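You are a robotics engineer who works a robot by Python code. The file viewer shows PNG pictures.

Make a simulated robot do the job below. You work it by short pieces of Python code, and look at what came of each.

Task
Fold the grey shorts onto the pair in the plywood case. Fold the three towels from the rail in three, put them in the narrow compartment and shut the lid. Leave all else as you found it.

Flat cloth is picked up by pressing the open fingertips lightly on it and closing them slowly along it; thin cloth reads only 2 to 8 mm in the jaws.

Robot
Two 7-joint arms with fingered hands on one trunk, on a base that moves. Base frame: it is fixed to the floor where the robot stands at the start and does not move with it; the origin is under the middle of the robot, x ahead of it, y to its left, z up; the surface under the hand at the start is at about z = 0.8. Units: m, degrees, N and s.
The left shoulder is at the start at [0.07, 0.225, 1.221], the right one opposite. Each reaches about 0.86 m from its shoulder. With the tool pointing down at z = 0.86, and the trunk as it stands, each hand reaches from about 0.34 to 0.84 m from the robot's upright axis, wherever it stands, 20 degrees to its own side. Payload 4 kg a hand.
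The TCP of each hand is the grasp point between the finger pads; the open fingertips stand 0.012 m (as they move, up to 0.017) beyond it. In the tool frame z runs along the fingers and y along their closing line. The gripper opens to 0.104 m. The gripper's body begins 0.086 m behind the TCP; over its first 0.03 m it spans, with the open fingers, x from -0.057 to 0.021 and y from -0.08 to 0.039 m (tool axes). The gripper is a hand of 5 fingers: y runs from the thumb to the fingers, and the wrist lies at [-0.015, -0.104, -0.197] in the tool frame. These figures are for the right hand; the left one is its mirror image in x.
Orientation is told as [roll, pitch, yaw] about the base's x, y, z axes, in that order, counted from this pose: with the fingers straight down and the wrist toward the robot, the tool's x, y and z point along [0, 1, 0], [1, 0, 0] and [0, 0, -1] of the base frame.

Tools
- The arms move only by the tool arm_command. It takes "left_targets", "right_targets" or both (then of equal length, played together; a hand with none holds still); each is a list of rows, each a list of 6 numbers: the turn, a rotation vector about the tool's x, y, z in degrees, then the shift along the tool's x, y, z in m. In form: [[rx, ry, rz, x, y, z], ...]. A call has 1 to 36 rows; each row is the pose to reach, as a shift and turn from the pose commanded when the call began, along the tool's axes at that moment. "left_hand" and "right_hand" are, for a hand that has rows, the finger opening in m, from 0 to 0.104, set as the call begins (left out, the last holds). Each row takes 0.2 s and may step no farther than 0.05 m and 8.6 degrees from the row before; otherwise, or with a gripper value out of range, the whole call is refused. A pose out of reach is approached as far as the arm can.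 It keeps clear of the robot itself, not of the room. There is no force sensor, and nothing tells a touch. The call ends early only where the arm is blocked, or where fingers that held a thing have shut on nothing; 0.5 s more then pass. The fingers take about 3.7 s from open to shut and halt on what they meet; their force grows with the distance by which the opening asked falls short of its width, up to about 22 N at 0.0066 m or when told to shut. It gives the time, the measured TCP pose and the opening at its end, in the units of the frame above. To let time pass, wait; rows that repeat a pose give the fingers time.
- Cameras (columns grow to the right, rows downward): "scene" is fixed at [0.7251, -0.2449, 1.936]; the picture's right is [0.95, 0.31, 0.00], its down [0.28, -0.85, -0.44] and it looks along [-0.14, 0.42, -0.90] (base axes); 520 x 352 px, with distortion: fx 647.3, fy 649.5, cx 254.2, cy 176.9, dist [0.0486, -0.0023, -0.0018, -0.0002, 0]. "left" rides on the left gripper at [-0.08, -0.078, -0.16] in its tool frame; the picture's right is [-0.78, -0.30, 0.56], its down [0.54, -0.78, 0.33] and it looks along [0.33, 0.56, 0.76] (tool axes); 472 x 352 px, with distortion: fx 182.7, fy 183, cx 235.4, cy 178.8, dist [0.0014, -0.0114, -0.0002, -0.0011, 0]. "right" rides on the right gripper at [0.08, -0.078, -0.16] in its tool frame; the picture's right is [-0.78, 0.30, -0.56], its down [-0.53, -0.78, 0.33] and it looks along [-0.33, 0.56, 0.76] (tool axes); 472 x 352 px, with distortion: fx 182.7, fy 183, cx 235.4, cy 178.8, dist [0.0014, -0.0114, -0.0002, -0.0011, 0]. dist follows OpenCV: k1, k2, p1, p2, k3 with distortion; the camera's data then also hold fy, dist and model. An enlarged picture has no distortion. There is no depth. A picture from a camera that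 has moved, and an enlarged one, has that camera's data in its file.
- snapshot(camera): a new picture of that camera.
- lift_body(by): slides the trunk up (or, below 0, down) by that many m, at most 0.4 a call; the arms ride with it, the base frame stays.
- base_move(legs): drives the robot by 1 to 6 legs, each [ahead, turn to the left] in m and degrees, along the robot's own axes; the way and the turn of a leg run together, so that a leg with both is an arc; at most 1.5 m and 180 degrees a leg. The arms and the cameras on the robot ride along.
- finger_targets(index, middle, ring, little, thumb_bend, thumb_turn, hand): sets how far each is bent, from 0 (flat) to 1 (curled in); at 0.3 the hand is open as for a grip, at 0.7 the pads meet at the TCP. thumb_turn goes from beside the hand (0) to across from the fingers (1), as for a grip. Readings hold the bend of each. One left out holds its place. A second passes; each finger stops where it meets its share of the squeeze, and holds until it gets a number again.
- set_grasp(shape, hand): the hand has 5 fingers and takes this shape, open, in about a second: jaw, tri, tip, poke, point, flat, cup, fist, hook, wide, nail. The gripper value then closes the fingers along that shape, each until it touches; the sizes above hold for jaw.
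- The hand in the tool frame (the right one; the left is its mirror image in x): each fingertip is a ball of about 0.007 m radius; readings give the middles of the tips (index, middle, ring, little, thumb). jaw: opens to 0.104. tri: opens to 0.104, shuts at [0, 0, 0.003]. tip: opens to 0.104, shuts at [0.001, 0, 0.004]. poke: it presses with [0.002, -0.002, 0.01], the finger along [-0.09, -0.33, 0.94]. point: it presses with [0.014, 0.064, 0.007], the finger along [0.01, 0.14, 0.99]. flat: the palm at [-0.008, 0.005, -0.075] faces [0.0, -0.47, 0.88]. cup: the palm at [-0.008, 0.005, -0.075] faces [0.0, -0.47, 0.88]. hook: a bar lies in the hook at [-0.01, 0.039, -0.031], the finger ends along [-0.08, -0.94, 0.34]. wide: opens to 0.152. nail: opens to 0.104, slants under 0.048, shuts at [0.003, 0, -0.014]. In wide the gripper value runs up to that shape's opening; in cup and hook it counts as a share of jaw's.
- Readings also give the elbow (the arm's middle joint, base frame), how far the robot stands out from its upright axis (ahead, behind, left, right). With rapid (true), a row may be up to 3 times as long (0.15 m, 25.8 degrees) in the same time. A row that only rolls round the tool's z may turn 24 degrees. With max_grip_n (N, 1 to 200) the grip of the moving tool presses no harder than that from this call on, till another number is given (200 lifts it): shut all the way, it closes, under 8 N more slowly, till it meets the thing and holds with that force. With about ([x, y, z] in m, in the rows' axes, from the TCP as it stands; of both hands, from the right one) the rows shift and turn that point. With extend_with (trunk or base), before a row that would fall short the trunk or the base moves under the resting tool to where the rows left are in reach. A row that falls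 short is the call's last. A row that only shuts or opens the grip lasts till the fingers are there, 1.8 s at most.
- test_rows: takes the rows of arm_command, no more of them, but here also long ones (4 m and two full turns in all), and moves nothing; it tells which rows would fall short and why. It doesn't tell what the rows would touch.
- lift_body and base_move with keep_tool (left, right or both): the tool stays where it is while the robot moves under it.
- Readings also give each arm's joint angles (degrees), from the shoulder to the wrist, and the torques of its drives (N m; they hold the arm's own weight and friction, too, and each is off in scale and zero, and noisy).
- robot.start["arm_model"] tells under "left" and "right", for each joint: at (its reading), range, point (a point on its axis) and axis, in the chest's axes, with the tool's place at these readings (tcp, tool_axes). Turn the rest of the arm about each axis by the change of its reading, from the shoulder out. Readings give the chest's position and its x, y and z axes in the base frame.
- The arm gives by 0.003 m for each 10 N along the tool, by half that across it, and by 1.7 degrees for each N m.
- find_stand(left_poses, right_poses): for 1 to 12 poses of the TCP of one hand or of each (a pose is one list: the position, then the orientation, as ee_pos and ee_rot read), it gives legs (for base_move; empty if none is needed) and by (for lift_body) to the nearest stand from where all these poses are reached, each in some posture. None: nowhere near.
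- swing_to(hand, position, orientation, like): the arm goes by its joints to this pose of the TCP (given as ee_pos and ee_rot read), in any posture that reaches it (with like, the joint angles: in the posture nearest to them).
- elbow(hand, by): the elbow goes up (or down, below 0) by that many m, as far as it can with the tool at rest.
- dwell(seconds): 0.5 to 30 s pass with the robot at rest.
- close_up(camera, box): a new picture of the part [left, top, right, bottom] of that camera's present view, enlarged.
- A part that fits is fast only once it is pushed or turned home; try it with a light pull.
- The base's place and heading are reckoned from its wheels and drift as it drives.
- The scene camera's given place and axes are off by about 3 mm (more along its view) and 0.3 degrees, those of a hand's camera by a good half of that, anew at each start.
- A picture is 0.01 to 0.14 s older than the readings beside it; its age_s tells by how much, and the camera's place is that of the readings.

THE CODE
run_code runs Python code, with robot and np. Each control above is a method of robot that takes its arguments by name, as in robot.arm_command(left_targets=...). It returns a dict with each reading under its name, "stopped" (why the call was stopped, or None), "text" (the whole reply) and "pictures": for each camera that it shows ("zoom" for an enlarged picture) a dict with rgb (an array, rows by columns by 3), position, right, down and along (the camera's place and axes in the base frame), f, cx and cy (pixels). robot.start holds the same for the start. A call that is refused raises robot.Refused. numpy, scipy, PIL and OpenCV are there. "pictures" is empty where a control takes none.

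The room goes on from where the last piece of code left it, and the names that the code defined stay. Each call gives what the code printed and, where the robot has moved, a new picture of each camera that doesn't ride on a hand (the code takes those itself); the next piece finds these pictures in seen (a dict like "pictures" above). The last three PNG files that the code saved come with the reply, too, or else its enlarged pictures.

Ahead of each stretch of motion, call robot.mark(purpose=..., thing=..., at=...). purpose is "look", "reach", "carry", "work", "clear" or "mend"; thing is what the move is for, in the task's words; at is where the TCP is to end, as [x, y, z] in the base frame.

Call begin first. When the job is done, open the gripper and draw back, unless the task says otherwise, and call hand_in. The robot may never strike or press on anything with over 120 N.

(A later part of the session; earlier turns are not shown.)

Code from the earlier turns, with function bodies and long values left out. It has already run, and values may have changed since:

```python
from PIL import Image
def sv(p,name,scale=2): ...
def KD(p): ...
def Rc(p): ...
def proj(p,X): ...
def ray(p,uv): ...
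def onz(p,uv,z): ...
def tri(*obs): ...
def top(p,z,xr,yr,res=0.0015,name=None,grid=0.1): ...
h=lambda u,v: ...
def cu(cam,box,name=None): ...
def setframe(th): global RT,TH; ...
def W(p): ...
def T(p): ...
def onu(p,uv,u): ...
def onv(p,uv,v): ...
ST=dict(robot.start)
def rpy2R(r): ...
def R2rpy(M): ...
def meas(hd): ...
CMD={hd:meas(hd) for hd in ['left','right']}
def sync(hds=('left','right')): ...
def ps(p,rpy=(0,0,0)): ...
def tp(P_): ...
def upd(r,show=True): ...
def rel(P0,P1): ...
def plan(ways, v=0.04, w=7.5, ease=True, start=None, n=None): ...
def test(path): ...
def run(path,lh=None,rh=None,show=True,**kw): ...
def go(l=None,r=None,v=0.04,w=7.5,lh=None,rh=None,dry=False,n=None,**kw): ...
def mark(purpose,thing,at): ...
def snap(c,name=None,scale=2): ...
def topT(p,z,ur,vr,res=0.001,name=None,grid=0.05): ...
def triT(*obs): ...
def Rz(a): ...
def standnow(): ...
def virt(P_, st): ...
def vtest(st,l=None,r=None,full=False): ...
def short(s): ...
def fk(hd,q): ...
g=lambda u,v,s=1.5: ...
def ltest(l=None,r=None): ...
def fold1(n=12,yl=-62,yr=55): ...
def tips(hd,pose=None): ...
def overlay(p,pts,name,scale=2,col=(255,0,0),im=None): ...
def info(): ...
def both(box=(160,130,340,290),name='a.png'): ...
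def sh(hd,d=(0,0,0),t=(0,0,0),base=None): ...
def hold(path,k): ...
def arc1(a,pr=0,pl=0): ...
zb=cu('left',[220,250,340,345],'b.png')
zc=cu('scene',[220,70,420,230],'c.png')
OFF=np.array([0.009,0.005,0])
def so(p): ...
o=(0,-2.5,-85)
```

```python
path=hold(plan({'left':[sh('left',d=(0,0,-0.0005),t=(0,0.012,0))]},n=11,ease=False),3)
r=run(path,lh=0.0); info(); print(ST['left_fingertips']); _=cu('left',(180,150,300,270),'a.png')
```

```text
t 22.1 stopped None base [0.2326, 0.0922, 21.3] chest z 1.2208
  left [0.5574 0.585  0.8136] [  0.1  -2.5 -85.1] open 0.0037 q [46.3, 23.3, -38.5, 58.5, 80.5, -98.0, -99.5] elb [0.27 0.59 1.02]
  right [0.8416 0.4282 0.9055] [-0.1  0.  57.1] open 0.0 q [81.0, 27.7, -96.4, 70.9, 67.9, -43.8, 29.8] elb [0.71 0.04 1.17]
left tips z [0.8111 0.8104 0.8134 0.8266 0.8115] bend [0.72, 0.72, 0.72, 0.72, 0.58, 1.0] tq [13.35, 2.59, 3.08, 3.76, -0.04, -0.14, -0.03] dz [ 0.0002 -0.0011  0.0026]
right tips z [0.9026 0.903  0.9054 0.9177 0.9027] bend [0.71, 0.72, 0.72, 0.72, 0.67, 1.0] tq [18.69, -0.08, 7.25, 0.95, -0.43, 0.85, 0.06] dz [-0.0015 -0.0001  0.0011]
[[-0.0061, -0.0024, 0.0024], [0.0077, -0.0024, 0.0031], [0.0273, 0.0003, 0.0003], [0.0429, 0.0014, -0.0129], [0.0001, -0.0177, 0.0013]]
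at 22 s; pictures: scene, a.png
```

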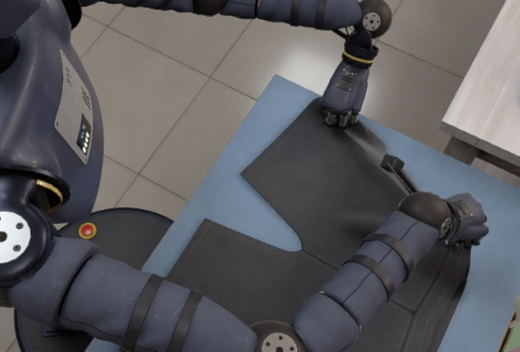

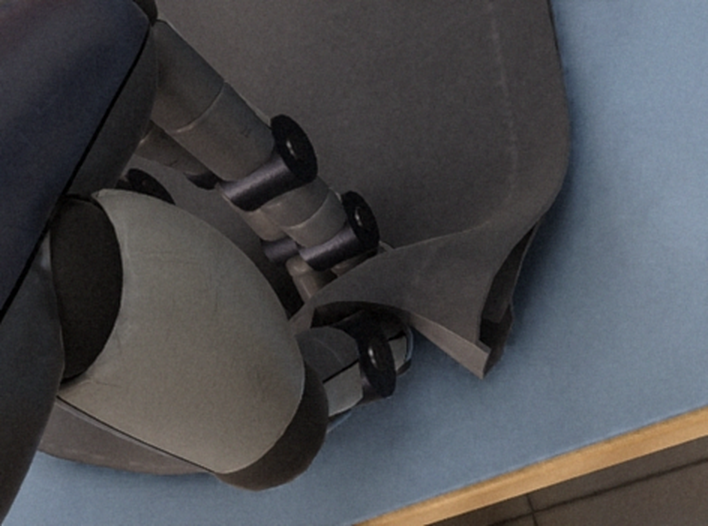

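```python
def arc1(a,pr=0,pl=0,yl=-80):
    a=np.radians(a)
    return ps((0.512,0.293+0.255*np.cos(a),0.813+0.22*np.sin(a)+0.016*a/np.pi),(0,pl,yl)),ps((0.843,0.308+0.176*np.cos(a),0.813+0.14*np.sin(a)+0.014*a/np.pi),(0,pr,57))
A=[arc1(a) for a in (60,75,90)]
l=[ps((0.54,0.565,0.87),(0,-1,-84)),ps((0.52,0.49,0.96),(0,0,-82))]+[a[0] for a in A]
r=[CMD['right'],sh('right',d=(0,-0.003,0.004))]+[a[1] for a in A]
B=[arc1(a,pr=-25*(a-90)/90) for a in (105,120,135,150,165,180)]
print(ltest(l+[a[0] for a in B],r+[a[1] for a in B]))
```

```text
OK
at 22 s; pictures: scene
```

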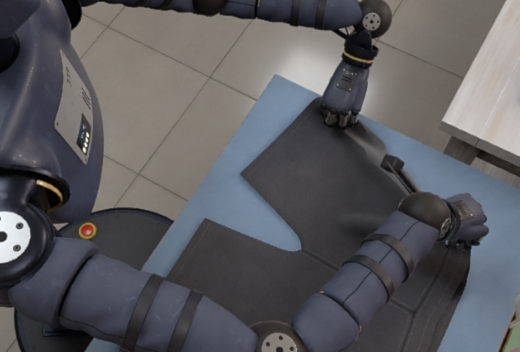

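```python
mark('work','grey shorts',(0.512,0.04,0.83))
_=go(l=l+[B[0][0]],r=r+[B[0][1]],v=0.03)
L4=snap('left','left.png'); R4=snap('right','right.png')
```

```text
t 26.2 stopped None base [0.2326, 0.0922, 21.3] chest z 1.2206
  left [0.5118 0.2268 1.0347] [  0.2  -0.1 -80.2] open 0.0031 q [60.9, 8.9, -60.7, 117.3, 82.7, -87.1, -15.5] elb [0.37 0.56 1.07]
  right [0.8422 0.2622 0.9569] [ 0. -4. 57.] open 0.0 q [84.5, 59.5, -95.8, 101.0, 67.1, -42.2, 27.8] elb [ 0.7  -0.14  1.2 ]
at 27 s; pictures: scene, left.png, right.png
```

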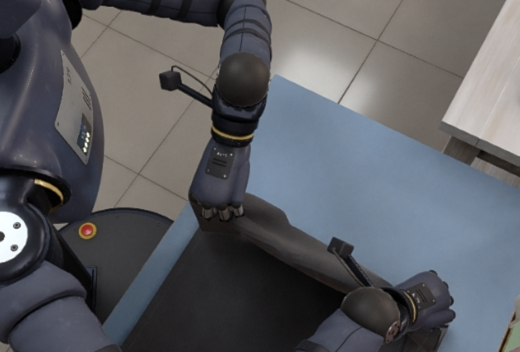

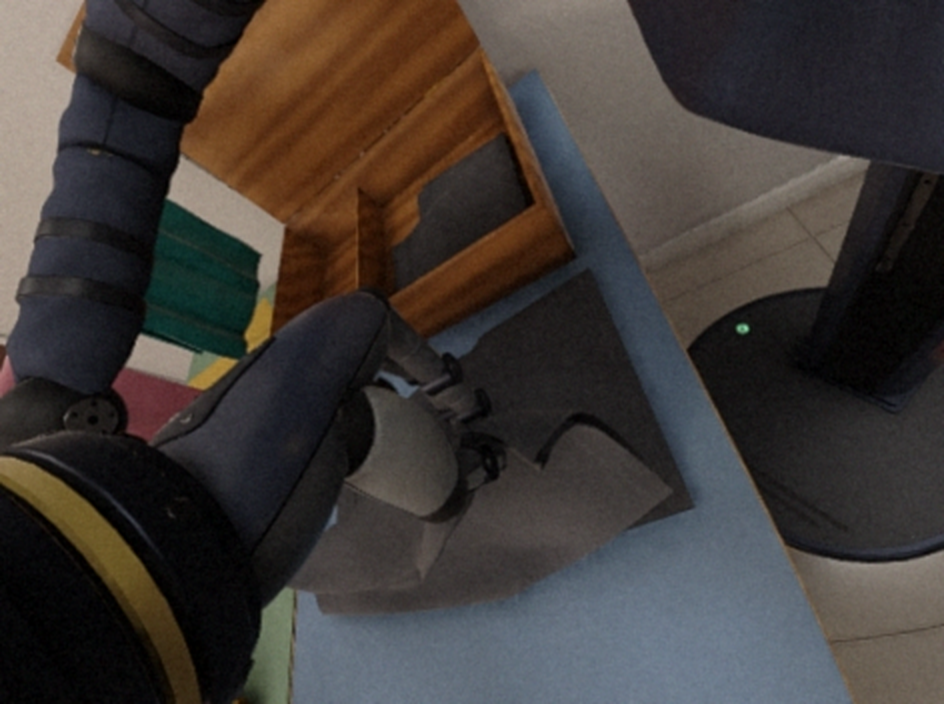

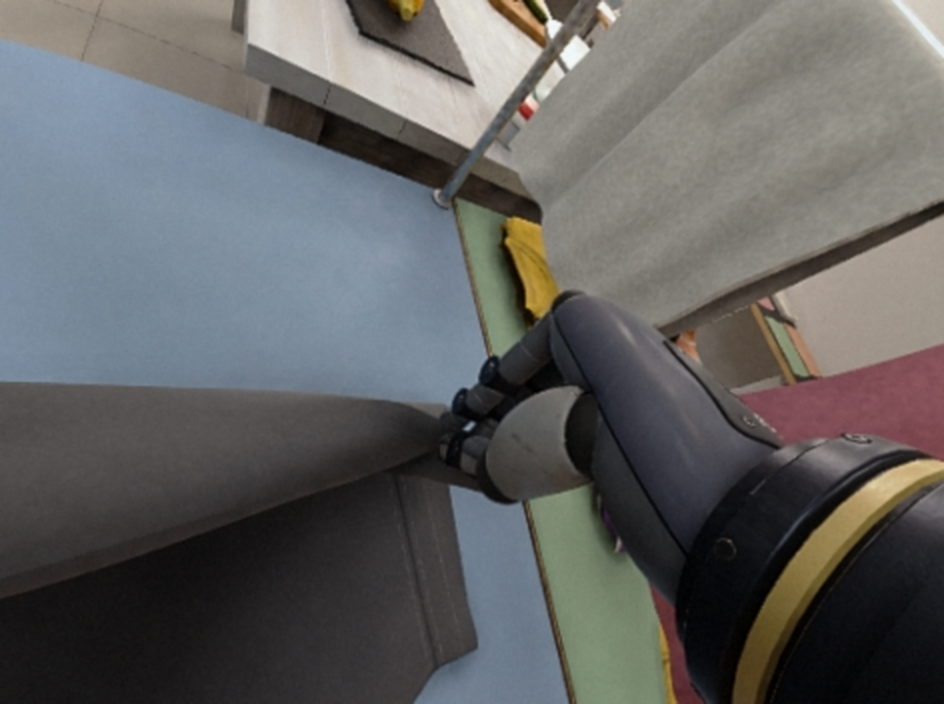

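```python
B=[arc1(a,pr=-25*(a-90)/90) for a in (120,135,150,167)]
_=go(l=[a[0] for a in B],r=[a[1] for a in B],v=0.03)
L4=snap('left','left.png'); R4=snap('right','right.png')
```

```text
t 31.6 stopped None base [0.2326, 0.0922, 21.3] chest z 1.2212
  left [0.512  0.0434 0.8769] [  0.1   0.1 -80. ] open 0.0031 q [54.9, -11.4, -92.4, 97.9, 60.5, -62.3, -7.0] elb [0.41 0.44 1.04]
  right [0.8425 0.1363 0.8585] [  0.  -21.6  57.2] open 0.0 q [39.8, 77.9, -72.7, 102.7, 20.6, -4.6, 53.3] elb [ 0.62 -0.24  1.16]
at 32 s; pictures: scene, left.png, right.png
```

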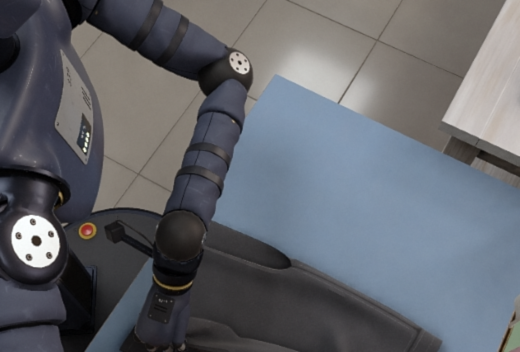

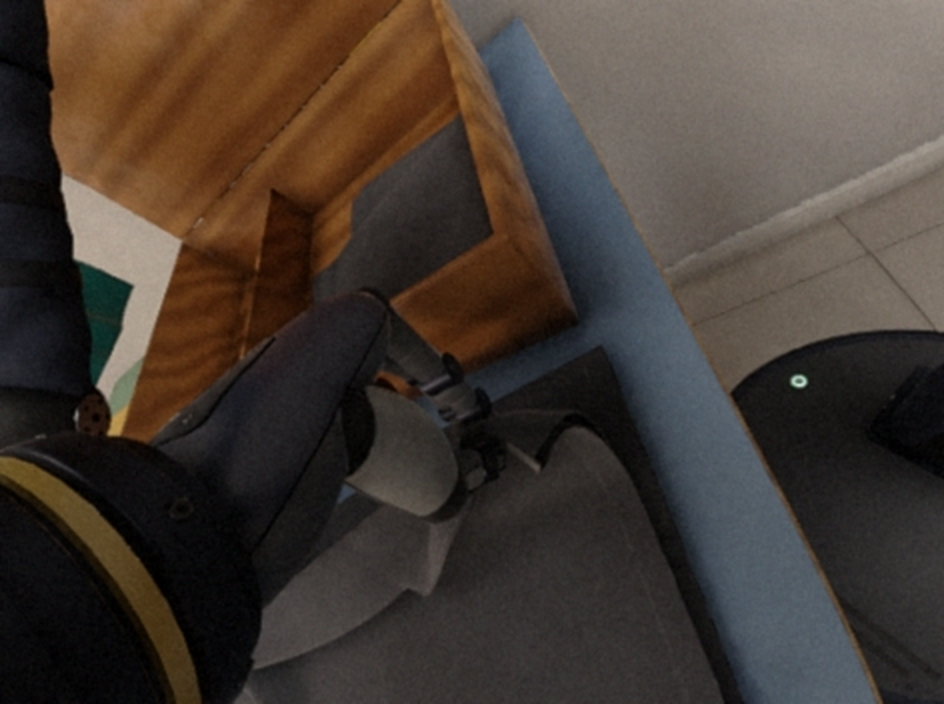

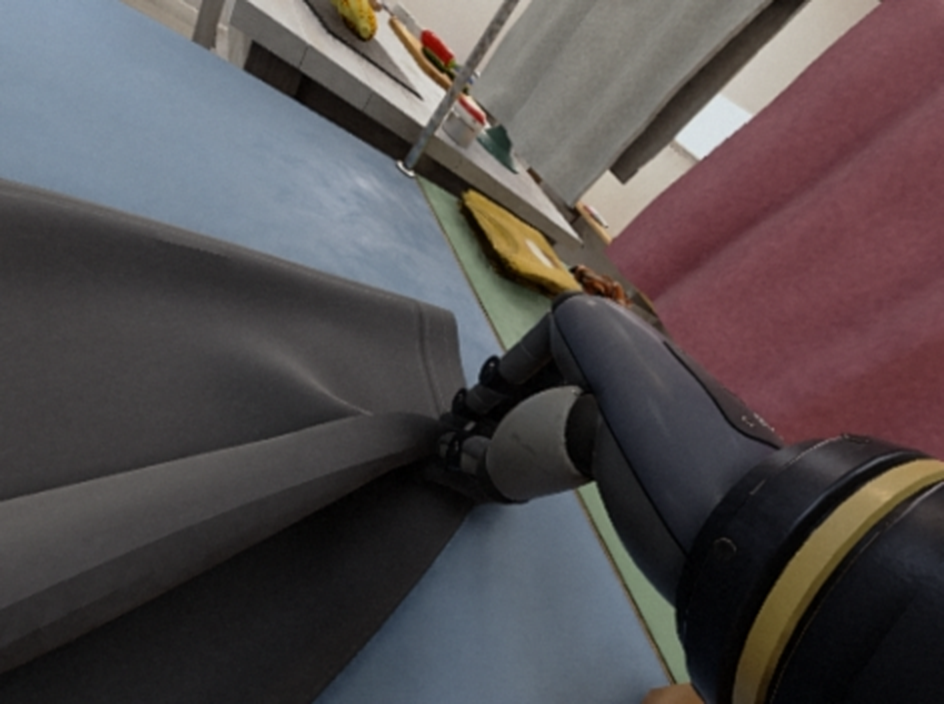

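```python
za=cu('left',[110,160,380,352],'a.png'); zc=cu('scene',[130,200,460,352],'c.png')
topT(so(snap('scene')),0.81,(0.4,1.0),(0.0,0.45),res=0.0007,name='b.png')
print('case corner',T(onz(L4,[h(578,321)],0.8)),'hem corner',T(onz(L4,[h(604,345)],0.804)), 'case top', T(onz(L4,[h(507,236)],0.907)))
print(T(onz(R4,[h(457,313)],0.812)))
```

```text
case corner [[ 0.4589 -0.0339  0.8   ]] hem corner [[ 0.4478 -0.0061  0.804 ]] case top [[ 0.4591 -0.033   0.907 ]]
[[0.9499 0.2898 0.812 ]]
at 32 s; pictures: a.png, c.png, b.png
```

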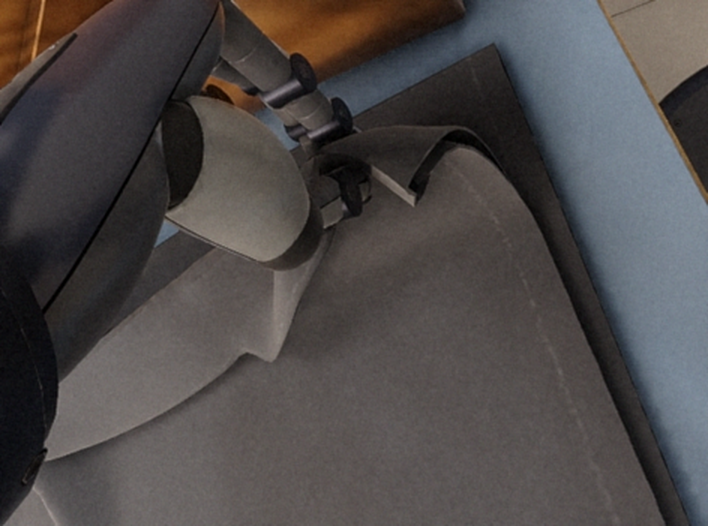

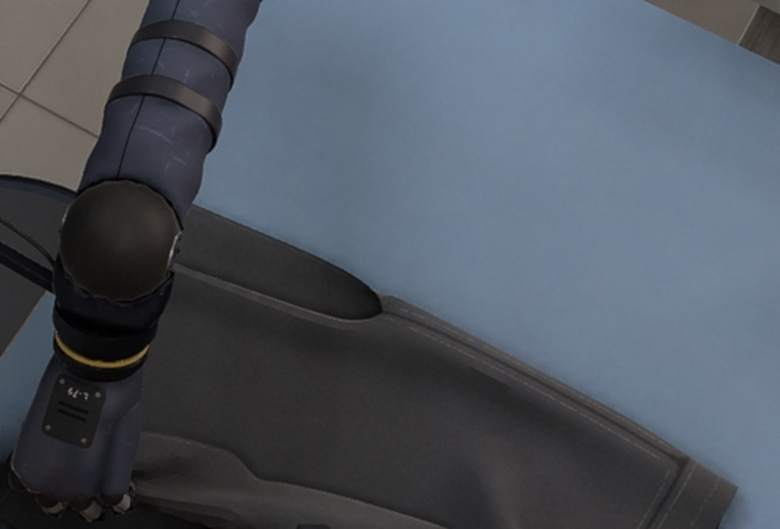

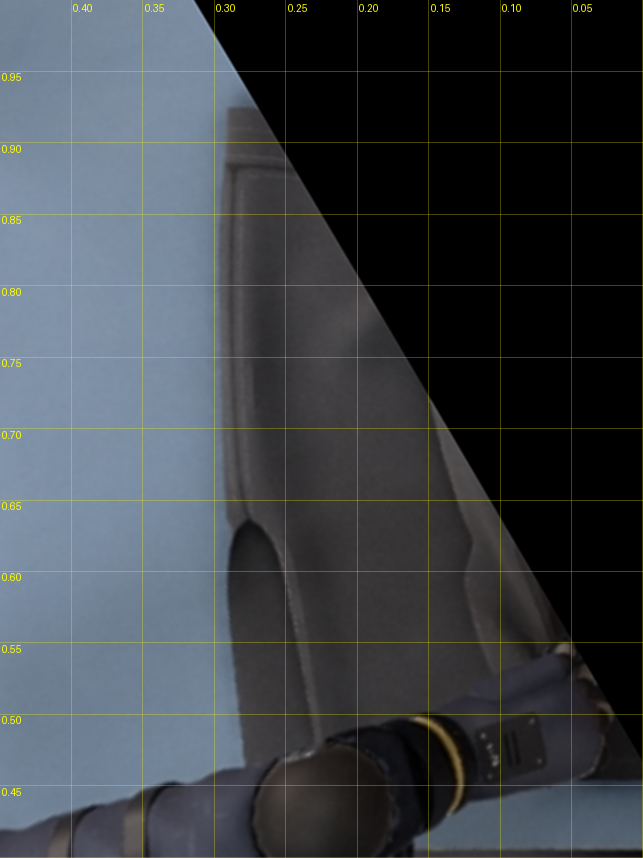

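```python
l=[ps((0.505,0.056,0.862),(0,18,-82)),ps((0.498,0.066,0.838),(0,32,-85))]
r=[ps((0.843,0.136,0.846),(0,-21,57)),ps((0.843,0.136,0.833),(0,-20,57))]
print(ltest(l,r))
for pl,yl in [(25,-85),(32,-95),(25,-95),(20,-90)]:
    print(pl,yl,ltest([l[0],ps((0.498,0.066,0.838),(0,pl,yl))],r))
```

```text
l: rows 1, 2  the arm would meet the robot's body 0.007
25 -85 l: rows 1, 2  the arm would meet the robot's body 0.007
32 -95 l: rows 1, 2  the arm would meet the robot's body 0.007
25 -95 l: rows 1, 2  the arm would meet the robot's body 0.007
20 -90 l: rows 1, 2  the arm would meet the robot's body 0.007
at 32 s; pictures: scene
```

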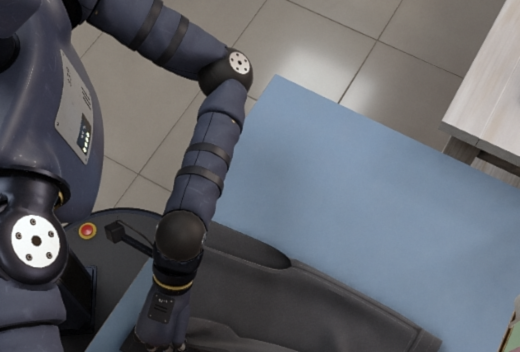

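```python
for ro,pl,yl in [(0,10,-80),(0,15,-80),(0,20,-80),(0,20,-95),(0,30,-100),(10,20,-85),(-10,20,-85),(15,30,-85),(-15,30,-85),(0,20,-65),(0,30,-110)]:
    pa=plan({'left':[ps((0.498,0.066,0.838),(ro,pl,yl))],'right':[r[1]]})
    print(ro,pl,yl,ltest(pa['left'],pa['right']))
for hh in (25,18):
    st=list(standnow()); st[2]=hh
    print(hh,short(vtest(st,[CMD['left']]+l,[CMD['right']]+r)))
```

```text
0 10 -80 OK
0 15 -80 OK
0 20 -80 l: rows 3, 4  the arm would meet the robot's body 0.008
0 20 -95 l: rows 4, 5  the arm would meet the robot's body 0.012
0 30 -100 l: rows 3, 4, 5, 6  the arm would meet the robot's body 0.005
10 20 -85 l: rows 4, 5  the arm would meet the robot's body 0.005
-10 20 -85 l: rows 3, 4  the arm would meet the robot's body 0.011
15 30 -85 l: rows 3, 4, 5, 6  the arm would meet the robot's body 0.004
-15 30 -85 l: rows 3, 4, 5, 6  the arm would meet the robot's body 0.007
0 20 -65 l: rows 4, 5  the arm would meet the robot's body 0.005
0 30 -110 l: rows 3, 4, 5, 6, 7  the arm would meet the robot's body 0.003
25 l: rows 3  the arm would meet the robot's body 0.013
18 OK
at 32 s; pictures: scene
```

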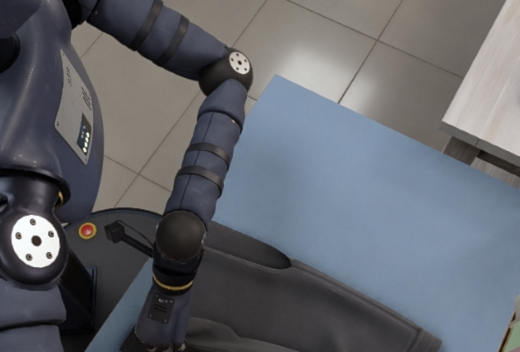

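```python
st=list(standnow()); st[2]=-2
print(short(vtest(st,[CMD['left']]+l,[CMD['right']]+r)))
mark('work','grey shorts',(0.498,0.066,0.838))
_=upd(robot.base_move(legs=[[0,-35.5]],keep_tool='both')); sync(); print(standnow())
L4=snap('left','left.png'); R4=snap('right','right.png')
```

```text
OK
t 37.7 stopped None base [0.2357, 0.0913, -13.8] chest z 1.2211
  left [0.5127 0.0475 0.8769] [  0.2   0.  -79.6] open 0.0031 q [50.8, 21.3, -83.8, 123.0, 42.6, -66.3, 19.0] elb [0.53 0.46 1.02]
  right [0.8422 0.1425 0.8581] [  0.  -21.5  57.4] open 0.0 q [85.4, 19.1, -125.4, 71.5, 42.8, 8.1, 51.2] elb [ 0.58 -0.19  1.18]
(np.float64(0.21110386561936798), np.float64(0.1390156031550409), np.float64(-1.6086102465513257), 1.2211)
at 38 s; pictures: scene, left.png, right.png
```

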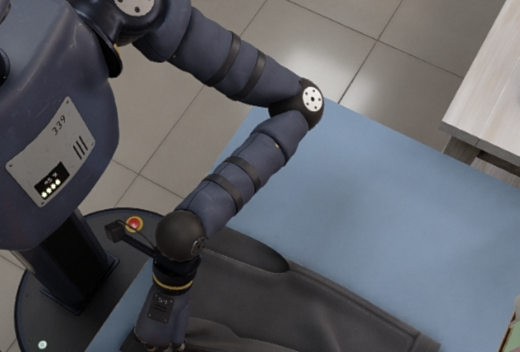

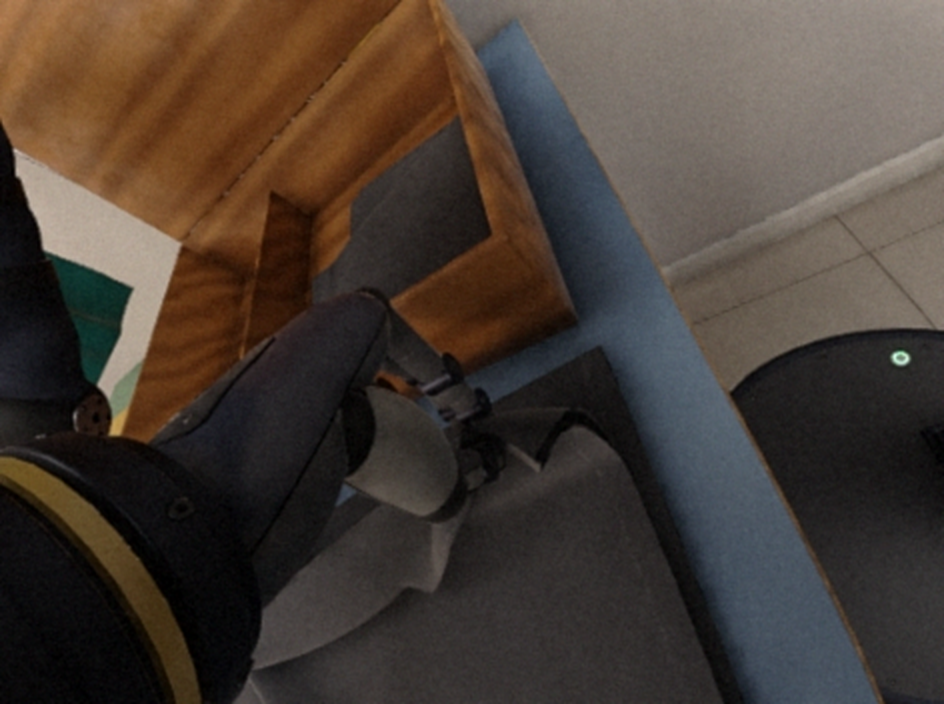

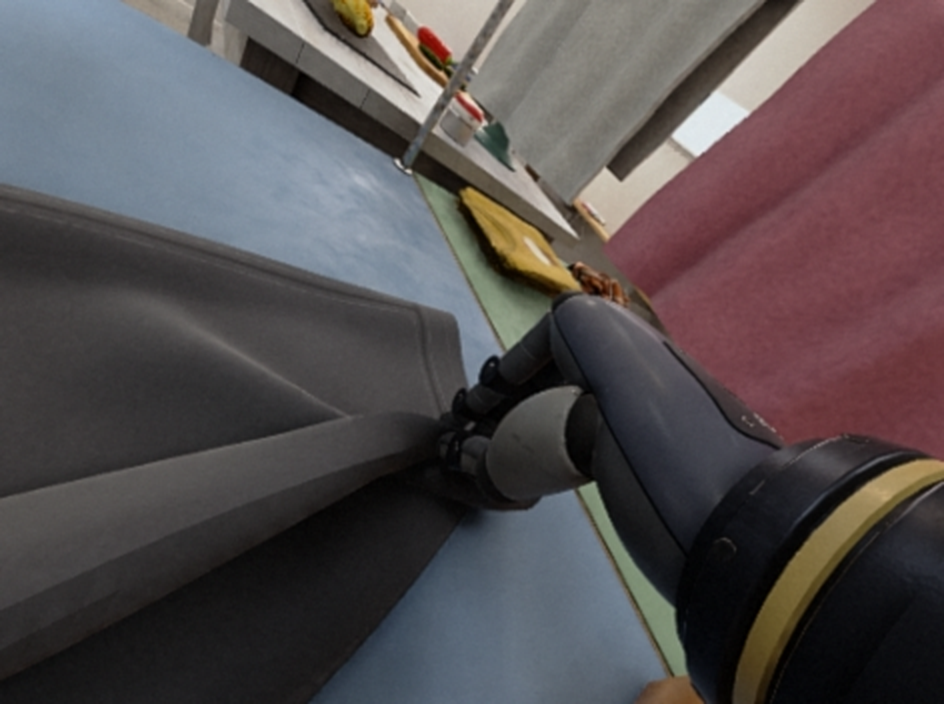

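```python
OFF=np.array([0.009,0.010,0])
l=[ps((0.505,0.062,0.862),(0,18,-82)),ps((0.498,0.074,0.84),(0,35,-85))]
r=[ps((0.843,0.141,0.846),(0,-21,57)),ps((0.843,0.141,0.834),(0,-20,57))]
print(ltest(l,r))
_=go(l=l,r=r,v=0.015)
L4=snap('left','left.png'); R4=snap('right','right.png')
```

```text
OK
t 39.4 stopped None base [0.2357, 0.0912, -13.8] chest z 1.2211
  left [0.4983 0.0735 0.8399] [ -0.1  35.2 -85.1] open 0.0031 q [58.6, 2.9, -91.9, 104.4, 58.2, -92.6, 17.1] elb [0.56 0.35 1.05]
  right [0.8426 0.1411 0.8348] [ -0.2 -20.2  57. ] open 0.0 q [83.1, 17.6, -125.9, 68.5, 42.5, 8.1, 51.2] elb [ 0.59 -0.18  1.17]
at 39 s; pictures: scene, left.png, right.png
```

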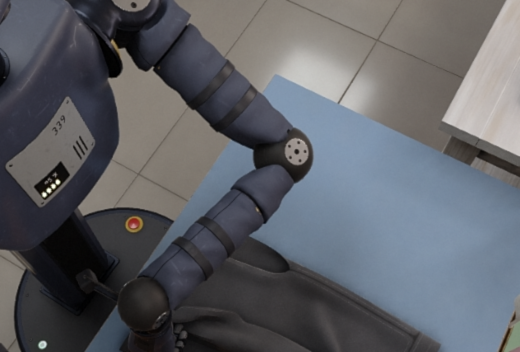

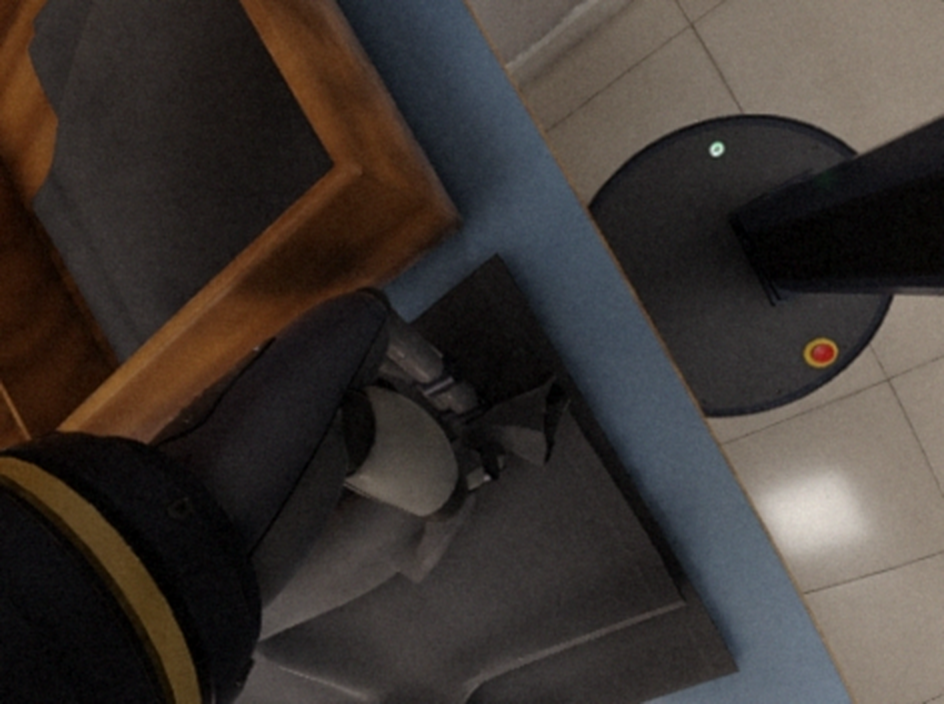

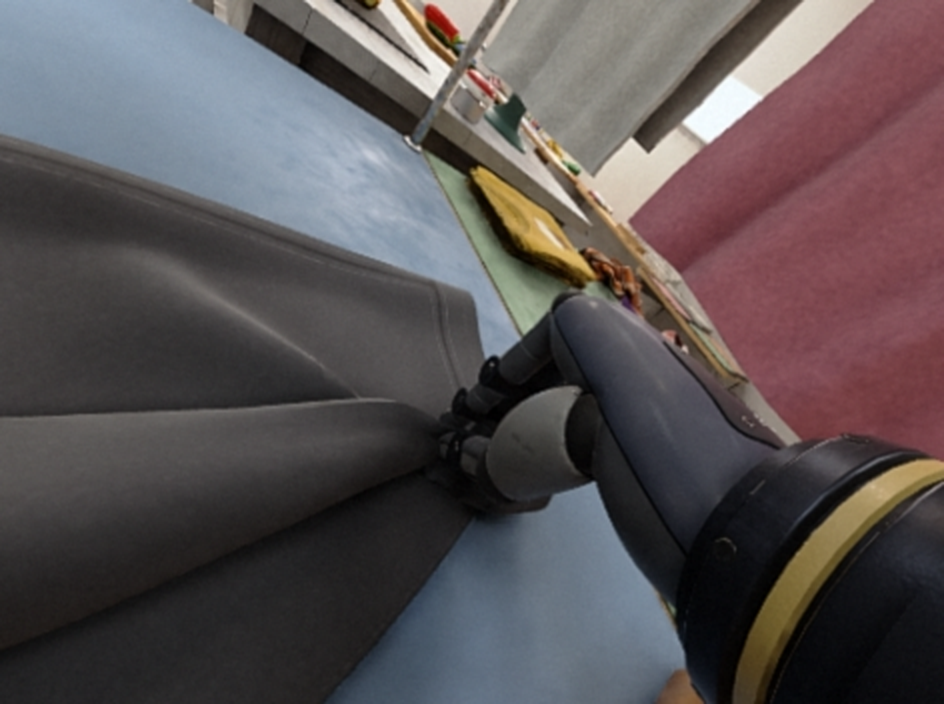

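```python
print(ST['time_s'], tp(CMD['left']), tp(CMD['right']))
za=cu('left',[110,110,400,352]); zc=cu('scene',[130,200,460,352])
def bright(a,gm=0.65):
    return Image.fromarray(np.clip((np.array(a).astype(float)/255)**gm*255*1.15,0,255).astype(np.uint8))
bright(za['rgb']).resize((944,702),Image.LANCZOS).save('a.png')
bright(topT(za,0.812,(0.4,0.75),(-0.05,0.35),res=0.0005)).save('b.png')
bright(topT(so(zc),0.812,(0.4,1.0),(0.0,0.4),res=0.0007)).save('c.png')
```

```text
39.4 (array([0.498, 0.074, 0.84 ]), array([  0.,  35., -85.])) (array([0.843, 0.141, 0.834]), array([  0., -20.,  57.]))
at 39 s; pictures: a.png, b.png, c.png
```

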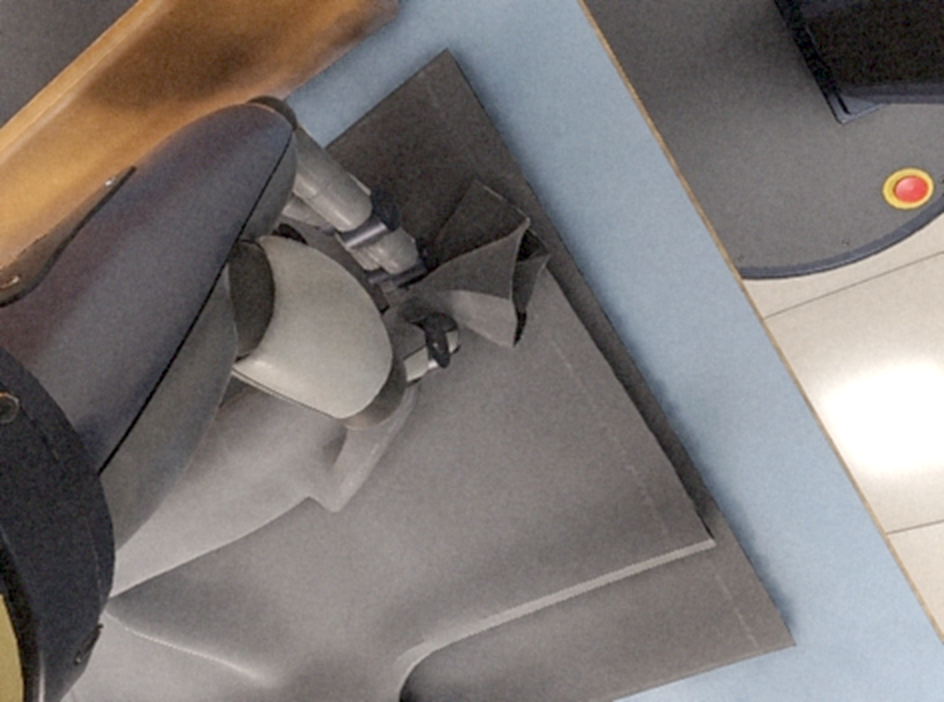

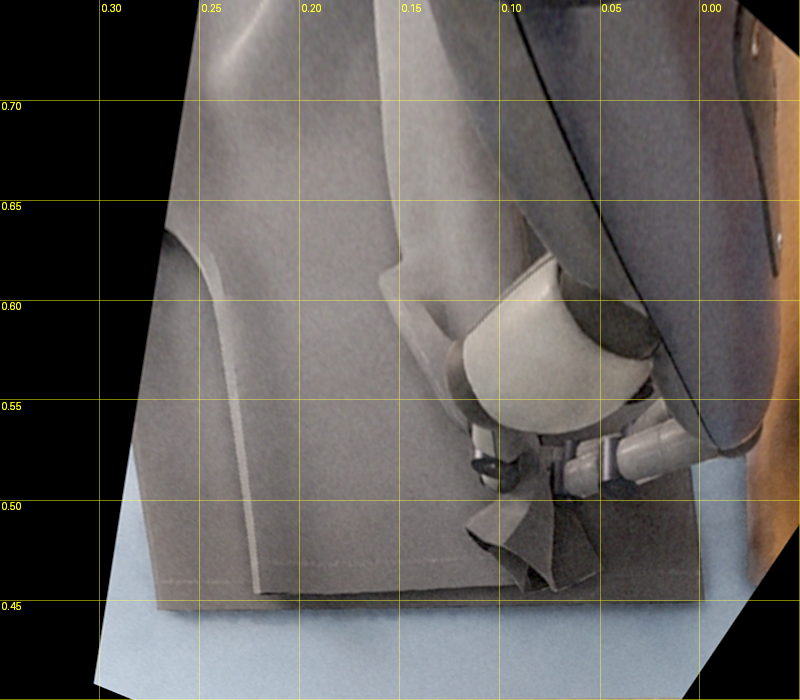

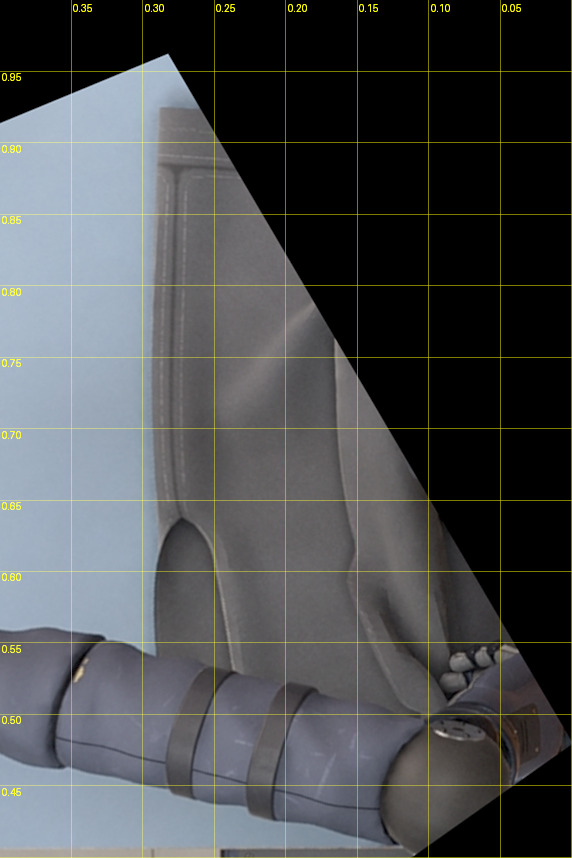

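```python
l=[ps((0.499,0.115,0.89),(0,25,-85)),ps((0.50,0.20,0.965),(0,12,-85)),ps((0.50,0.283,1.002),(0,5,-85))]
r=[ps((0.843,0.175,0.872),(0,-18,57)),ps((0.842,0.24,0.925),(0,-12,57)),ps((0.84,0.302,0.943),(0,-8,57))]
print(ltest(l,r))
mark('mend','grey shorts',(0.50,0.283,1.002))
_=go(l=l,r=r,v=0.03)
L4=snap('left'); R4=snap('right','right.png')
bright(L4['rgb']).resize((944,704),Image.LANCZOS).save('left.png')
```

```text
l: rows 3  joint 4 at its end (1 is at the shoulder 0.057
t 41.4 stopped None base [0.2357, 0.0913, -13.8] chest z 1.221
  left [0.5017 0.2308 0.9815] [ -0.1   9.5 -85. ] open 0.0031 q [60.5, 50.8, -66.1, 143.9, 77.4, -77.3, 4.2] elb [0.49 0.6  1.12]
  right [0.8413 0.2697 0.9359] [ -0.1 -10.   56.8] open 0.0 q [105.6, -10.7, -146.8, 62.7, 21.0, 10.4, 112.8] elb [ 0.59 -0.02  1.29]
  off left [ 0.0017 -0.0522 -0.0205]
  off right [ 0.0013 -0.0323 -0.0071]
at 42 s; pictures: scene, right.png, left.png
```

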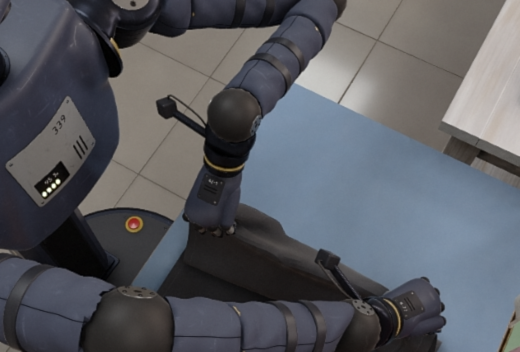

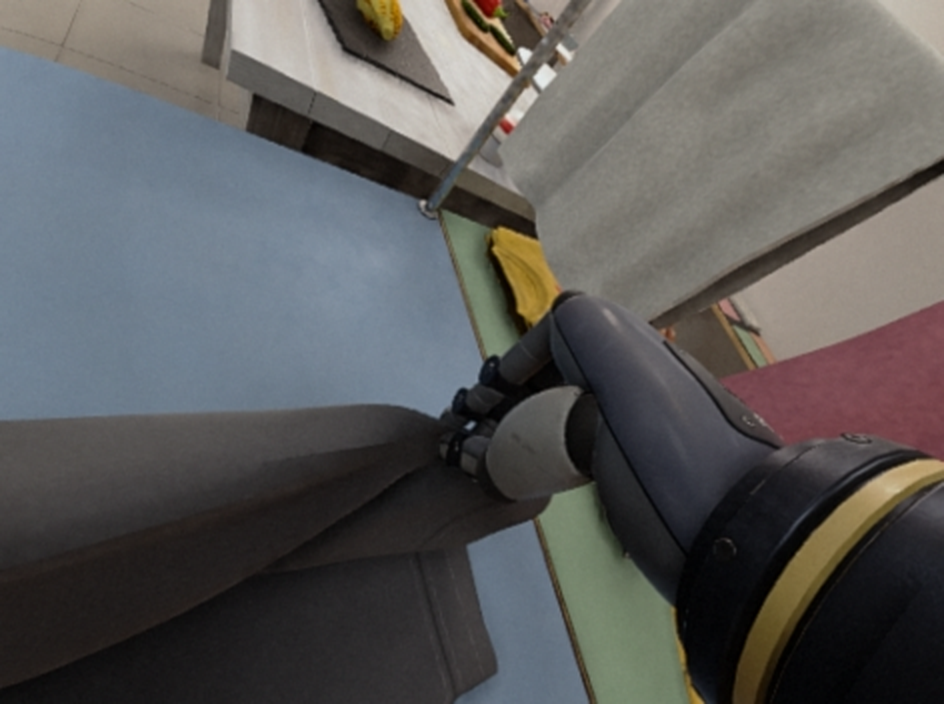

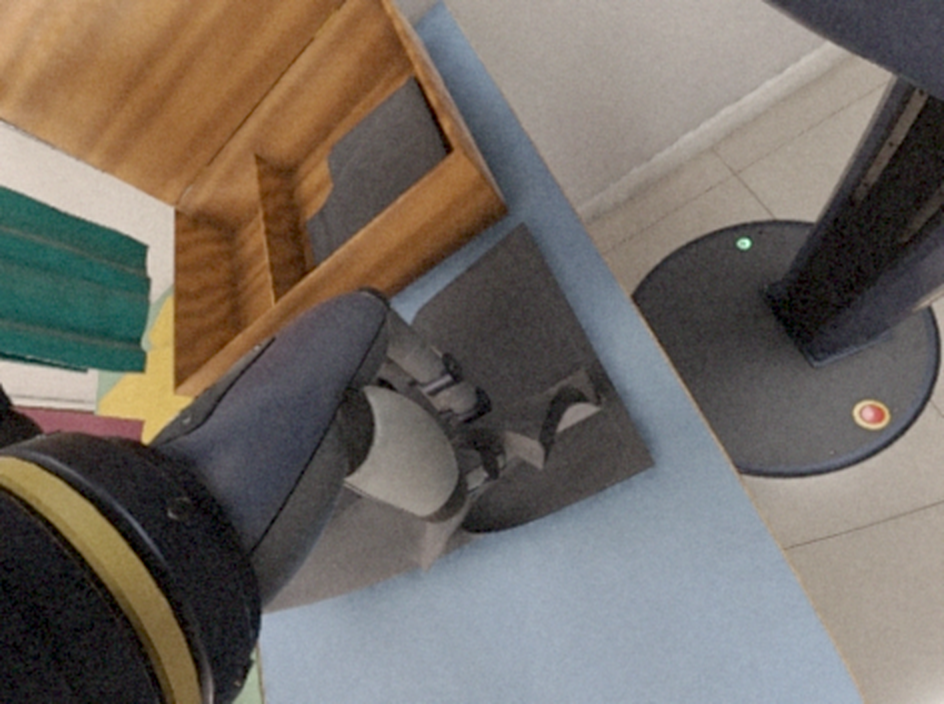

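```python
sync()
_run0=run
def run(path,lh=None,rh=None,show=True,force=False,**kw):
    N=len(next(iter(path.values()))); idx=np.unique(np.linspace(0,N-1,min(N,36)).round().astype(int))
    s=ltest(*[[path[hd][i] for i in idx] if hd in path else None for hd in ('left','right')])
    if s!='OK' and not force: raise RuntimeError('not run: '+s)
    r=_run0(path,lh,rh,show,**kw)
    for hd in path:
        if np.linalg.norm(CMD[hd][0]-meas(hd)[0])>0.012: print('  resync',hd); sync([hd])
    return r
def ptest(l=None,r=None,v=0.04,st=None):
    ways={k:x for k,x in (('left',l),('right',r)) if x}
    pa=plan(ways,v); N=len(next(iter(pa.values()))); idx=np.unique(np.linspace(0,N-1,min(N,36)).round().astype(int))
    return short(vtest(st or standnow(),*[[pa[hd][i] for i in idx] if hd in pa else None for hd in ('left','right')]))
for o in [(0,30,-85),(0,40,-85),(0,25,-105),(0,35,-100),(15,25,-85),(0,10,-120)]:
    print(o,ptest([ps((0.50,0.295,1.005),o)],[ps((0.84,0.31,0.943),(0,-8,57))]))
print(T(onz(L4,[h(598,403),h(652,463),h(524,224)],0.808)))
```

```text
(0, 30, -85) OK
(0, 40, -85) OK
(0, 25, -105) OK
(0, 35, -100) OK
(15, 25, -85) l: rows 1, 2, 3, 4  joint 4 at its end (1 is at the shoulder 0.01
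(0, 10, -120) OK
[[0.4657 0.2156 0.808 ]
 [0.448  0.2777 0.808 ]
 [0.4518 0.0029 0.808 ]]
at 43 s; pictures: scene
```

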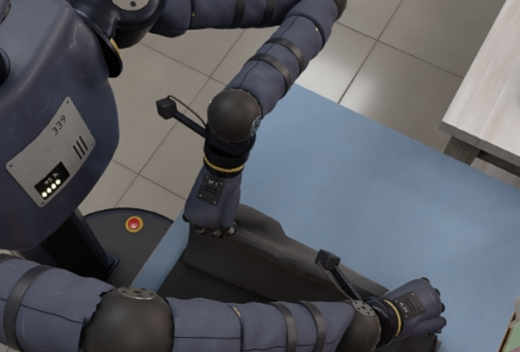

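```python
_=go(l=[ps((0.497,0.295,1.005),(0,30,-88))],r=[ps((0.838,0.31,0.943),(0,-8,57))],v=0.025)
L4=snap('left'); R4=snap('right','right.png')
bright(L4['rgb']).resize((944,704),Image.LANCZOS).save('left.png')
zc=cu('scene',[130,150,460,352]); bright(topT(so(zc),0.808,(0.4,1.0),(0.0,0.45),res=0.0008)).save('c.png')
```

```text
t 44.1 stopped None base [0.2357, 0.0912, -13.8] chest z 1.222
  left [0.4974 0.2949 1.0049] [ -0.3  29.8 -88.4] open 0.0031 q [71.9, 47.9, -69.6, 142.9, 87.6, -96.4, 5.6] elb [0.51 0.59 1.16]
  right [0.8374 0.3102 0.9432] [-0.2 -8.4 57.4] open 0.0 q [104.8, -17.3, -147.8, 55.4, 7.8, 14.2, 130.4] elb [0.58 0.01 1.29]
at 45 s; pictures: scene, right.png, left.png, c.png
```

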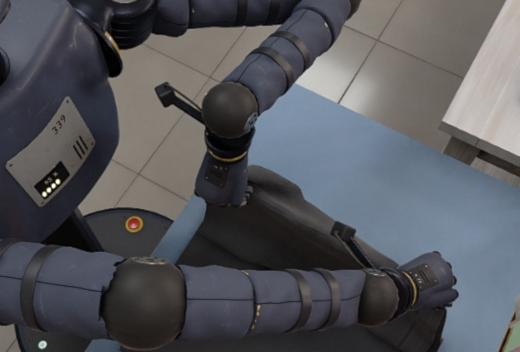

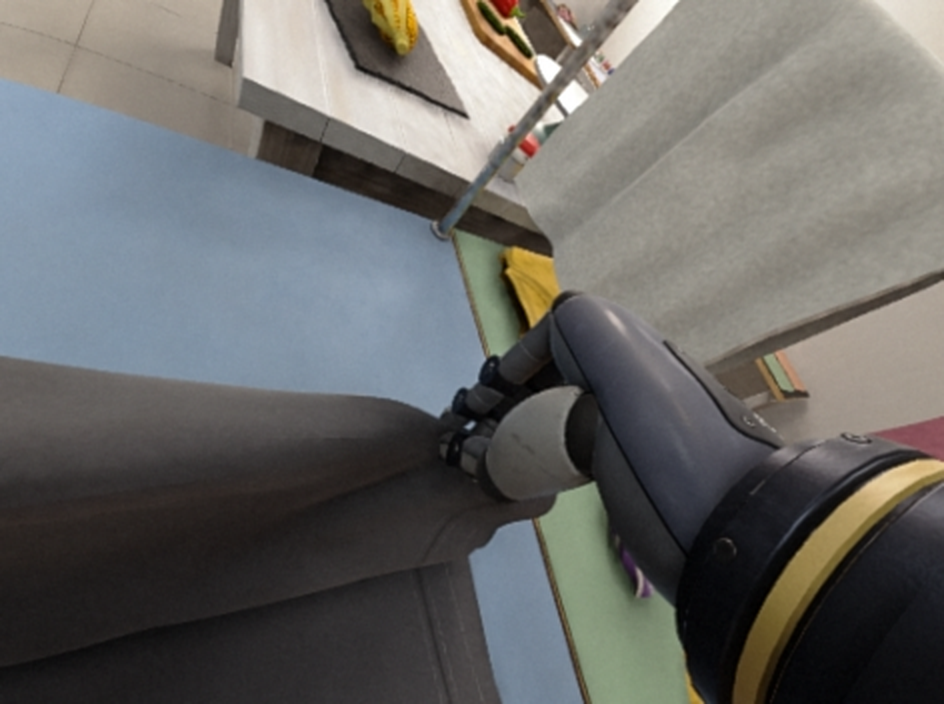

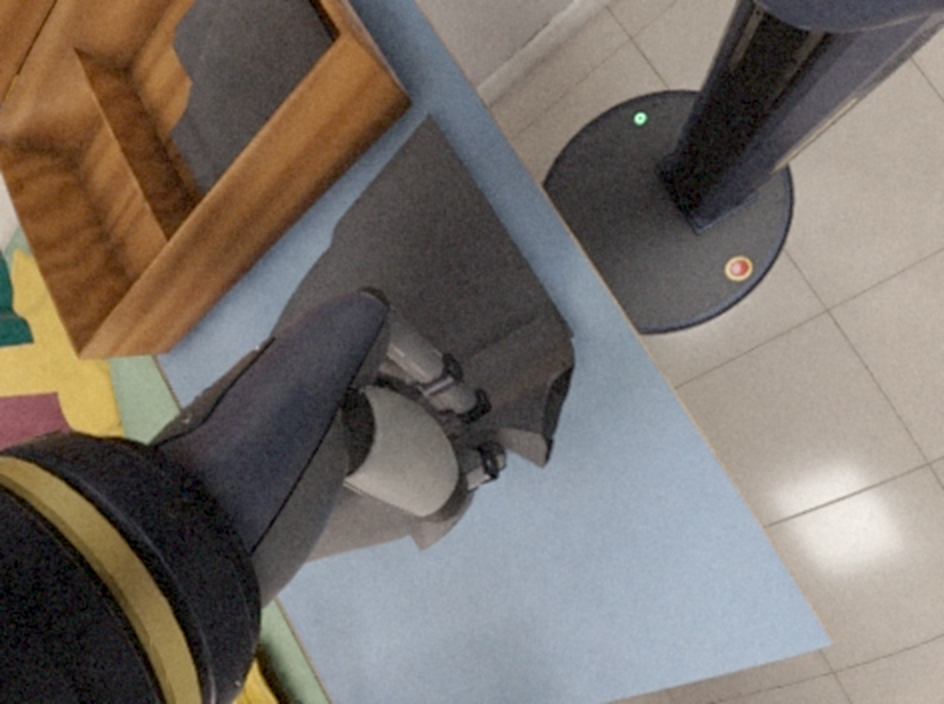

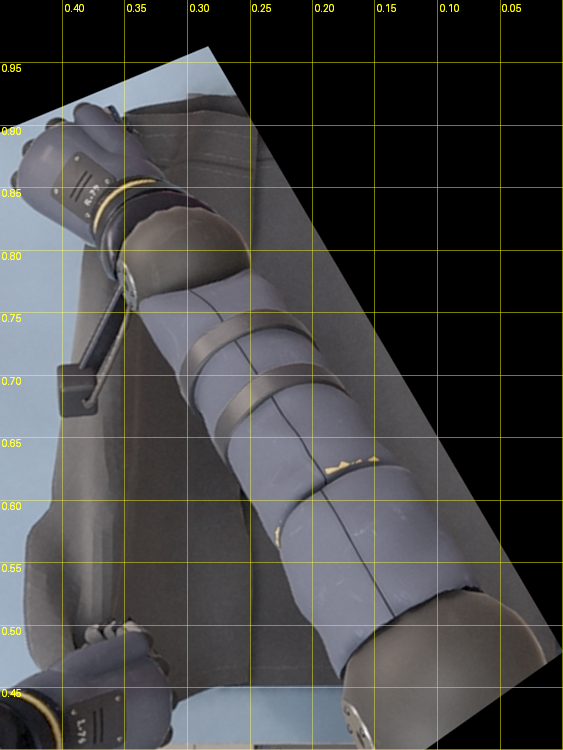

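```python
za=cu('left',[200,120,310,240]); bright(za['rgb'],0.55).resize((944,702),Image.LANCZOS).save('a.png')
zc=cu('scene',[160,170,300,300]); bright(zc['rgb'],0.55).resize((1040,704),Image.LANCZOS).save('b.png')
zb=cu('right',[150,220,300,330]); bright(zb['rgb'],0.55).resize((944,702),Image.LANCZOS).save('c.png')
```

```text
at 45 s; pictures: a.png, b.png, c.png
```

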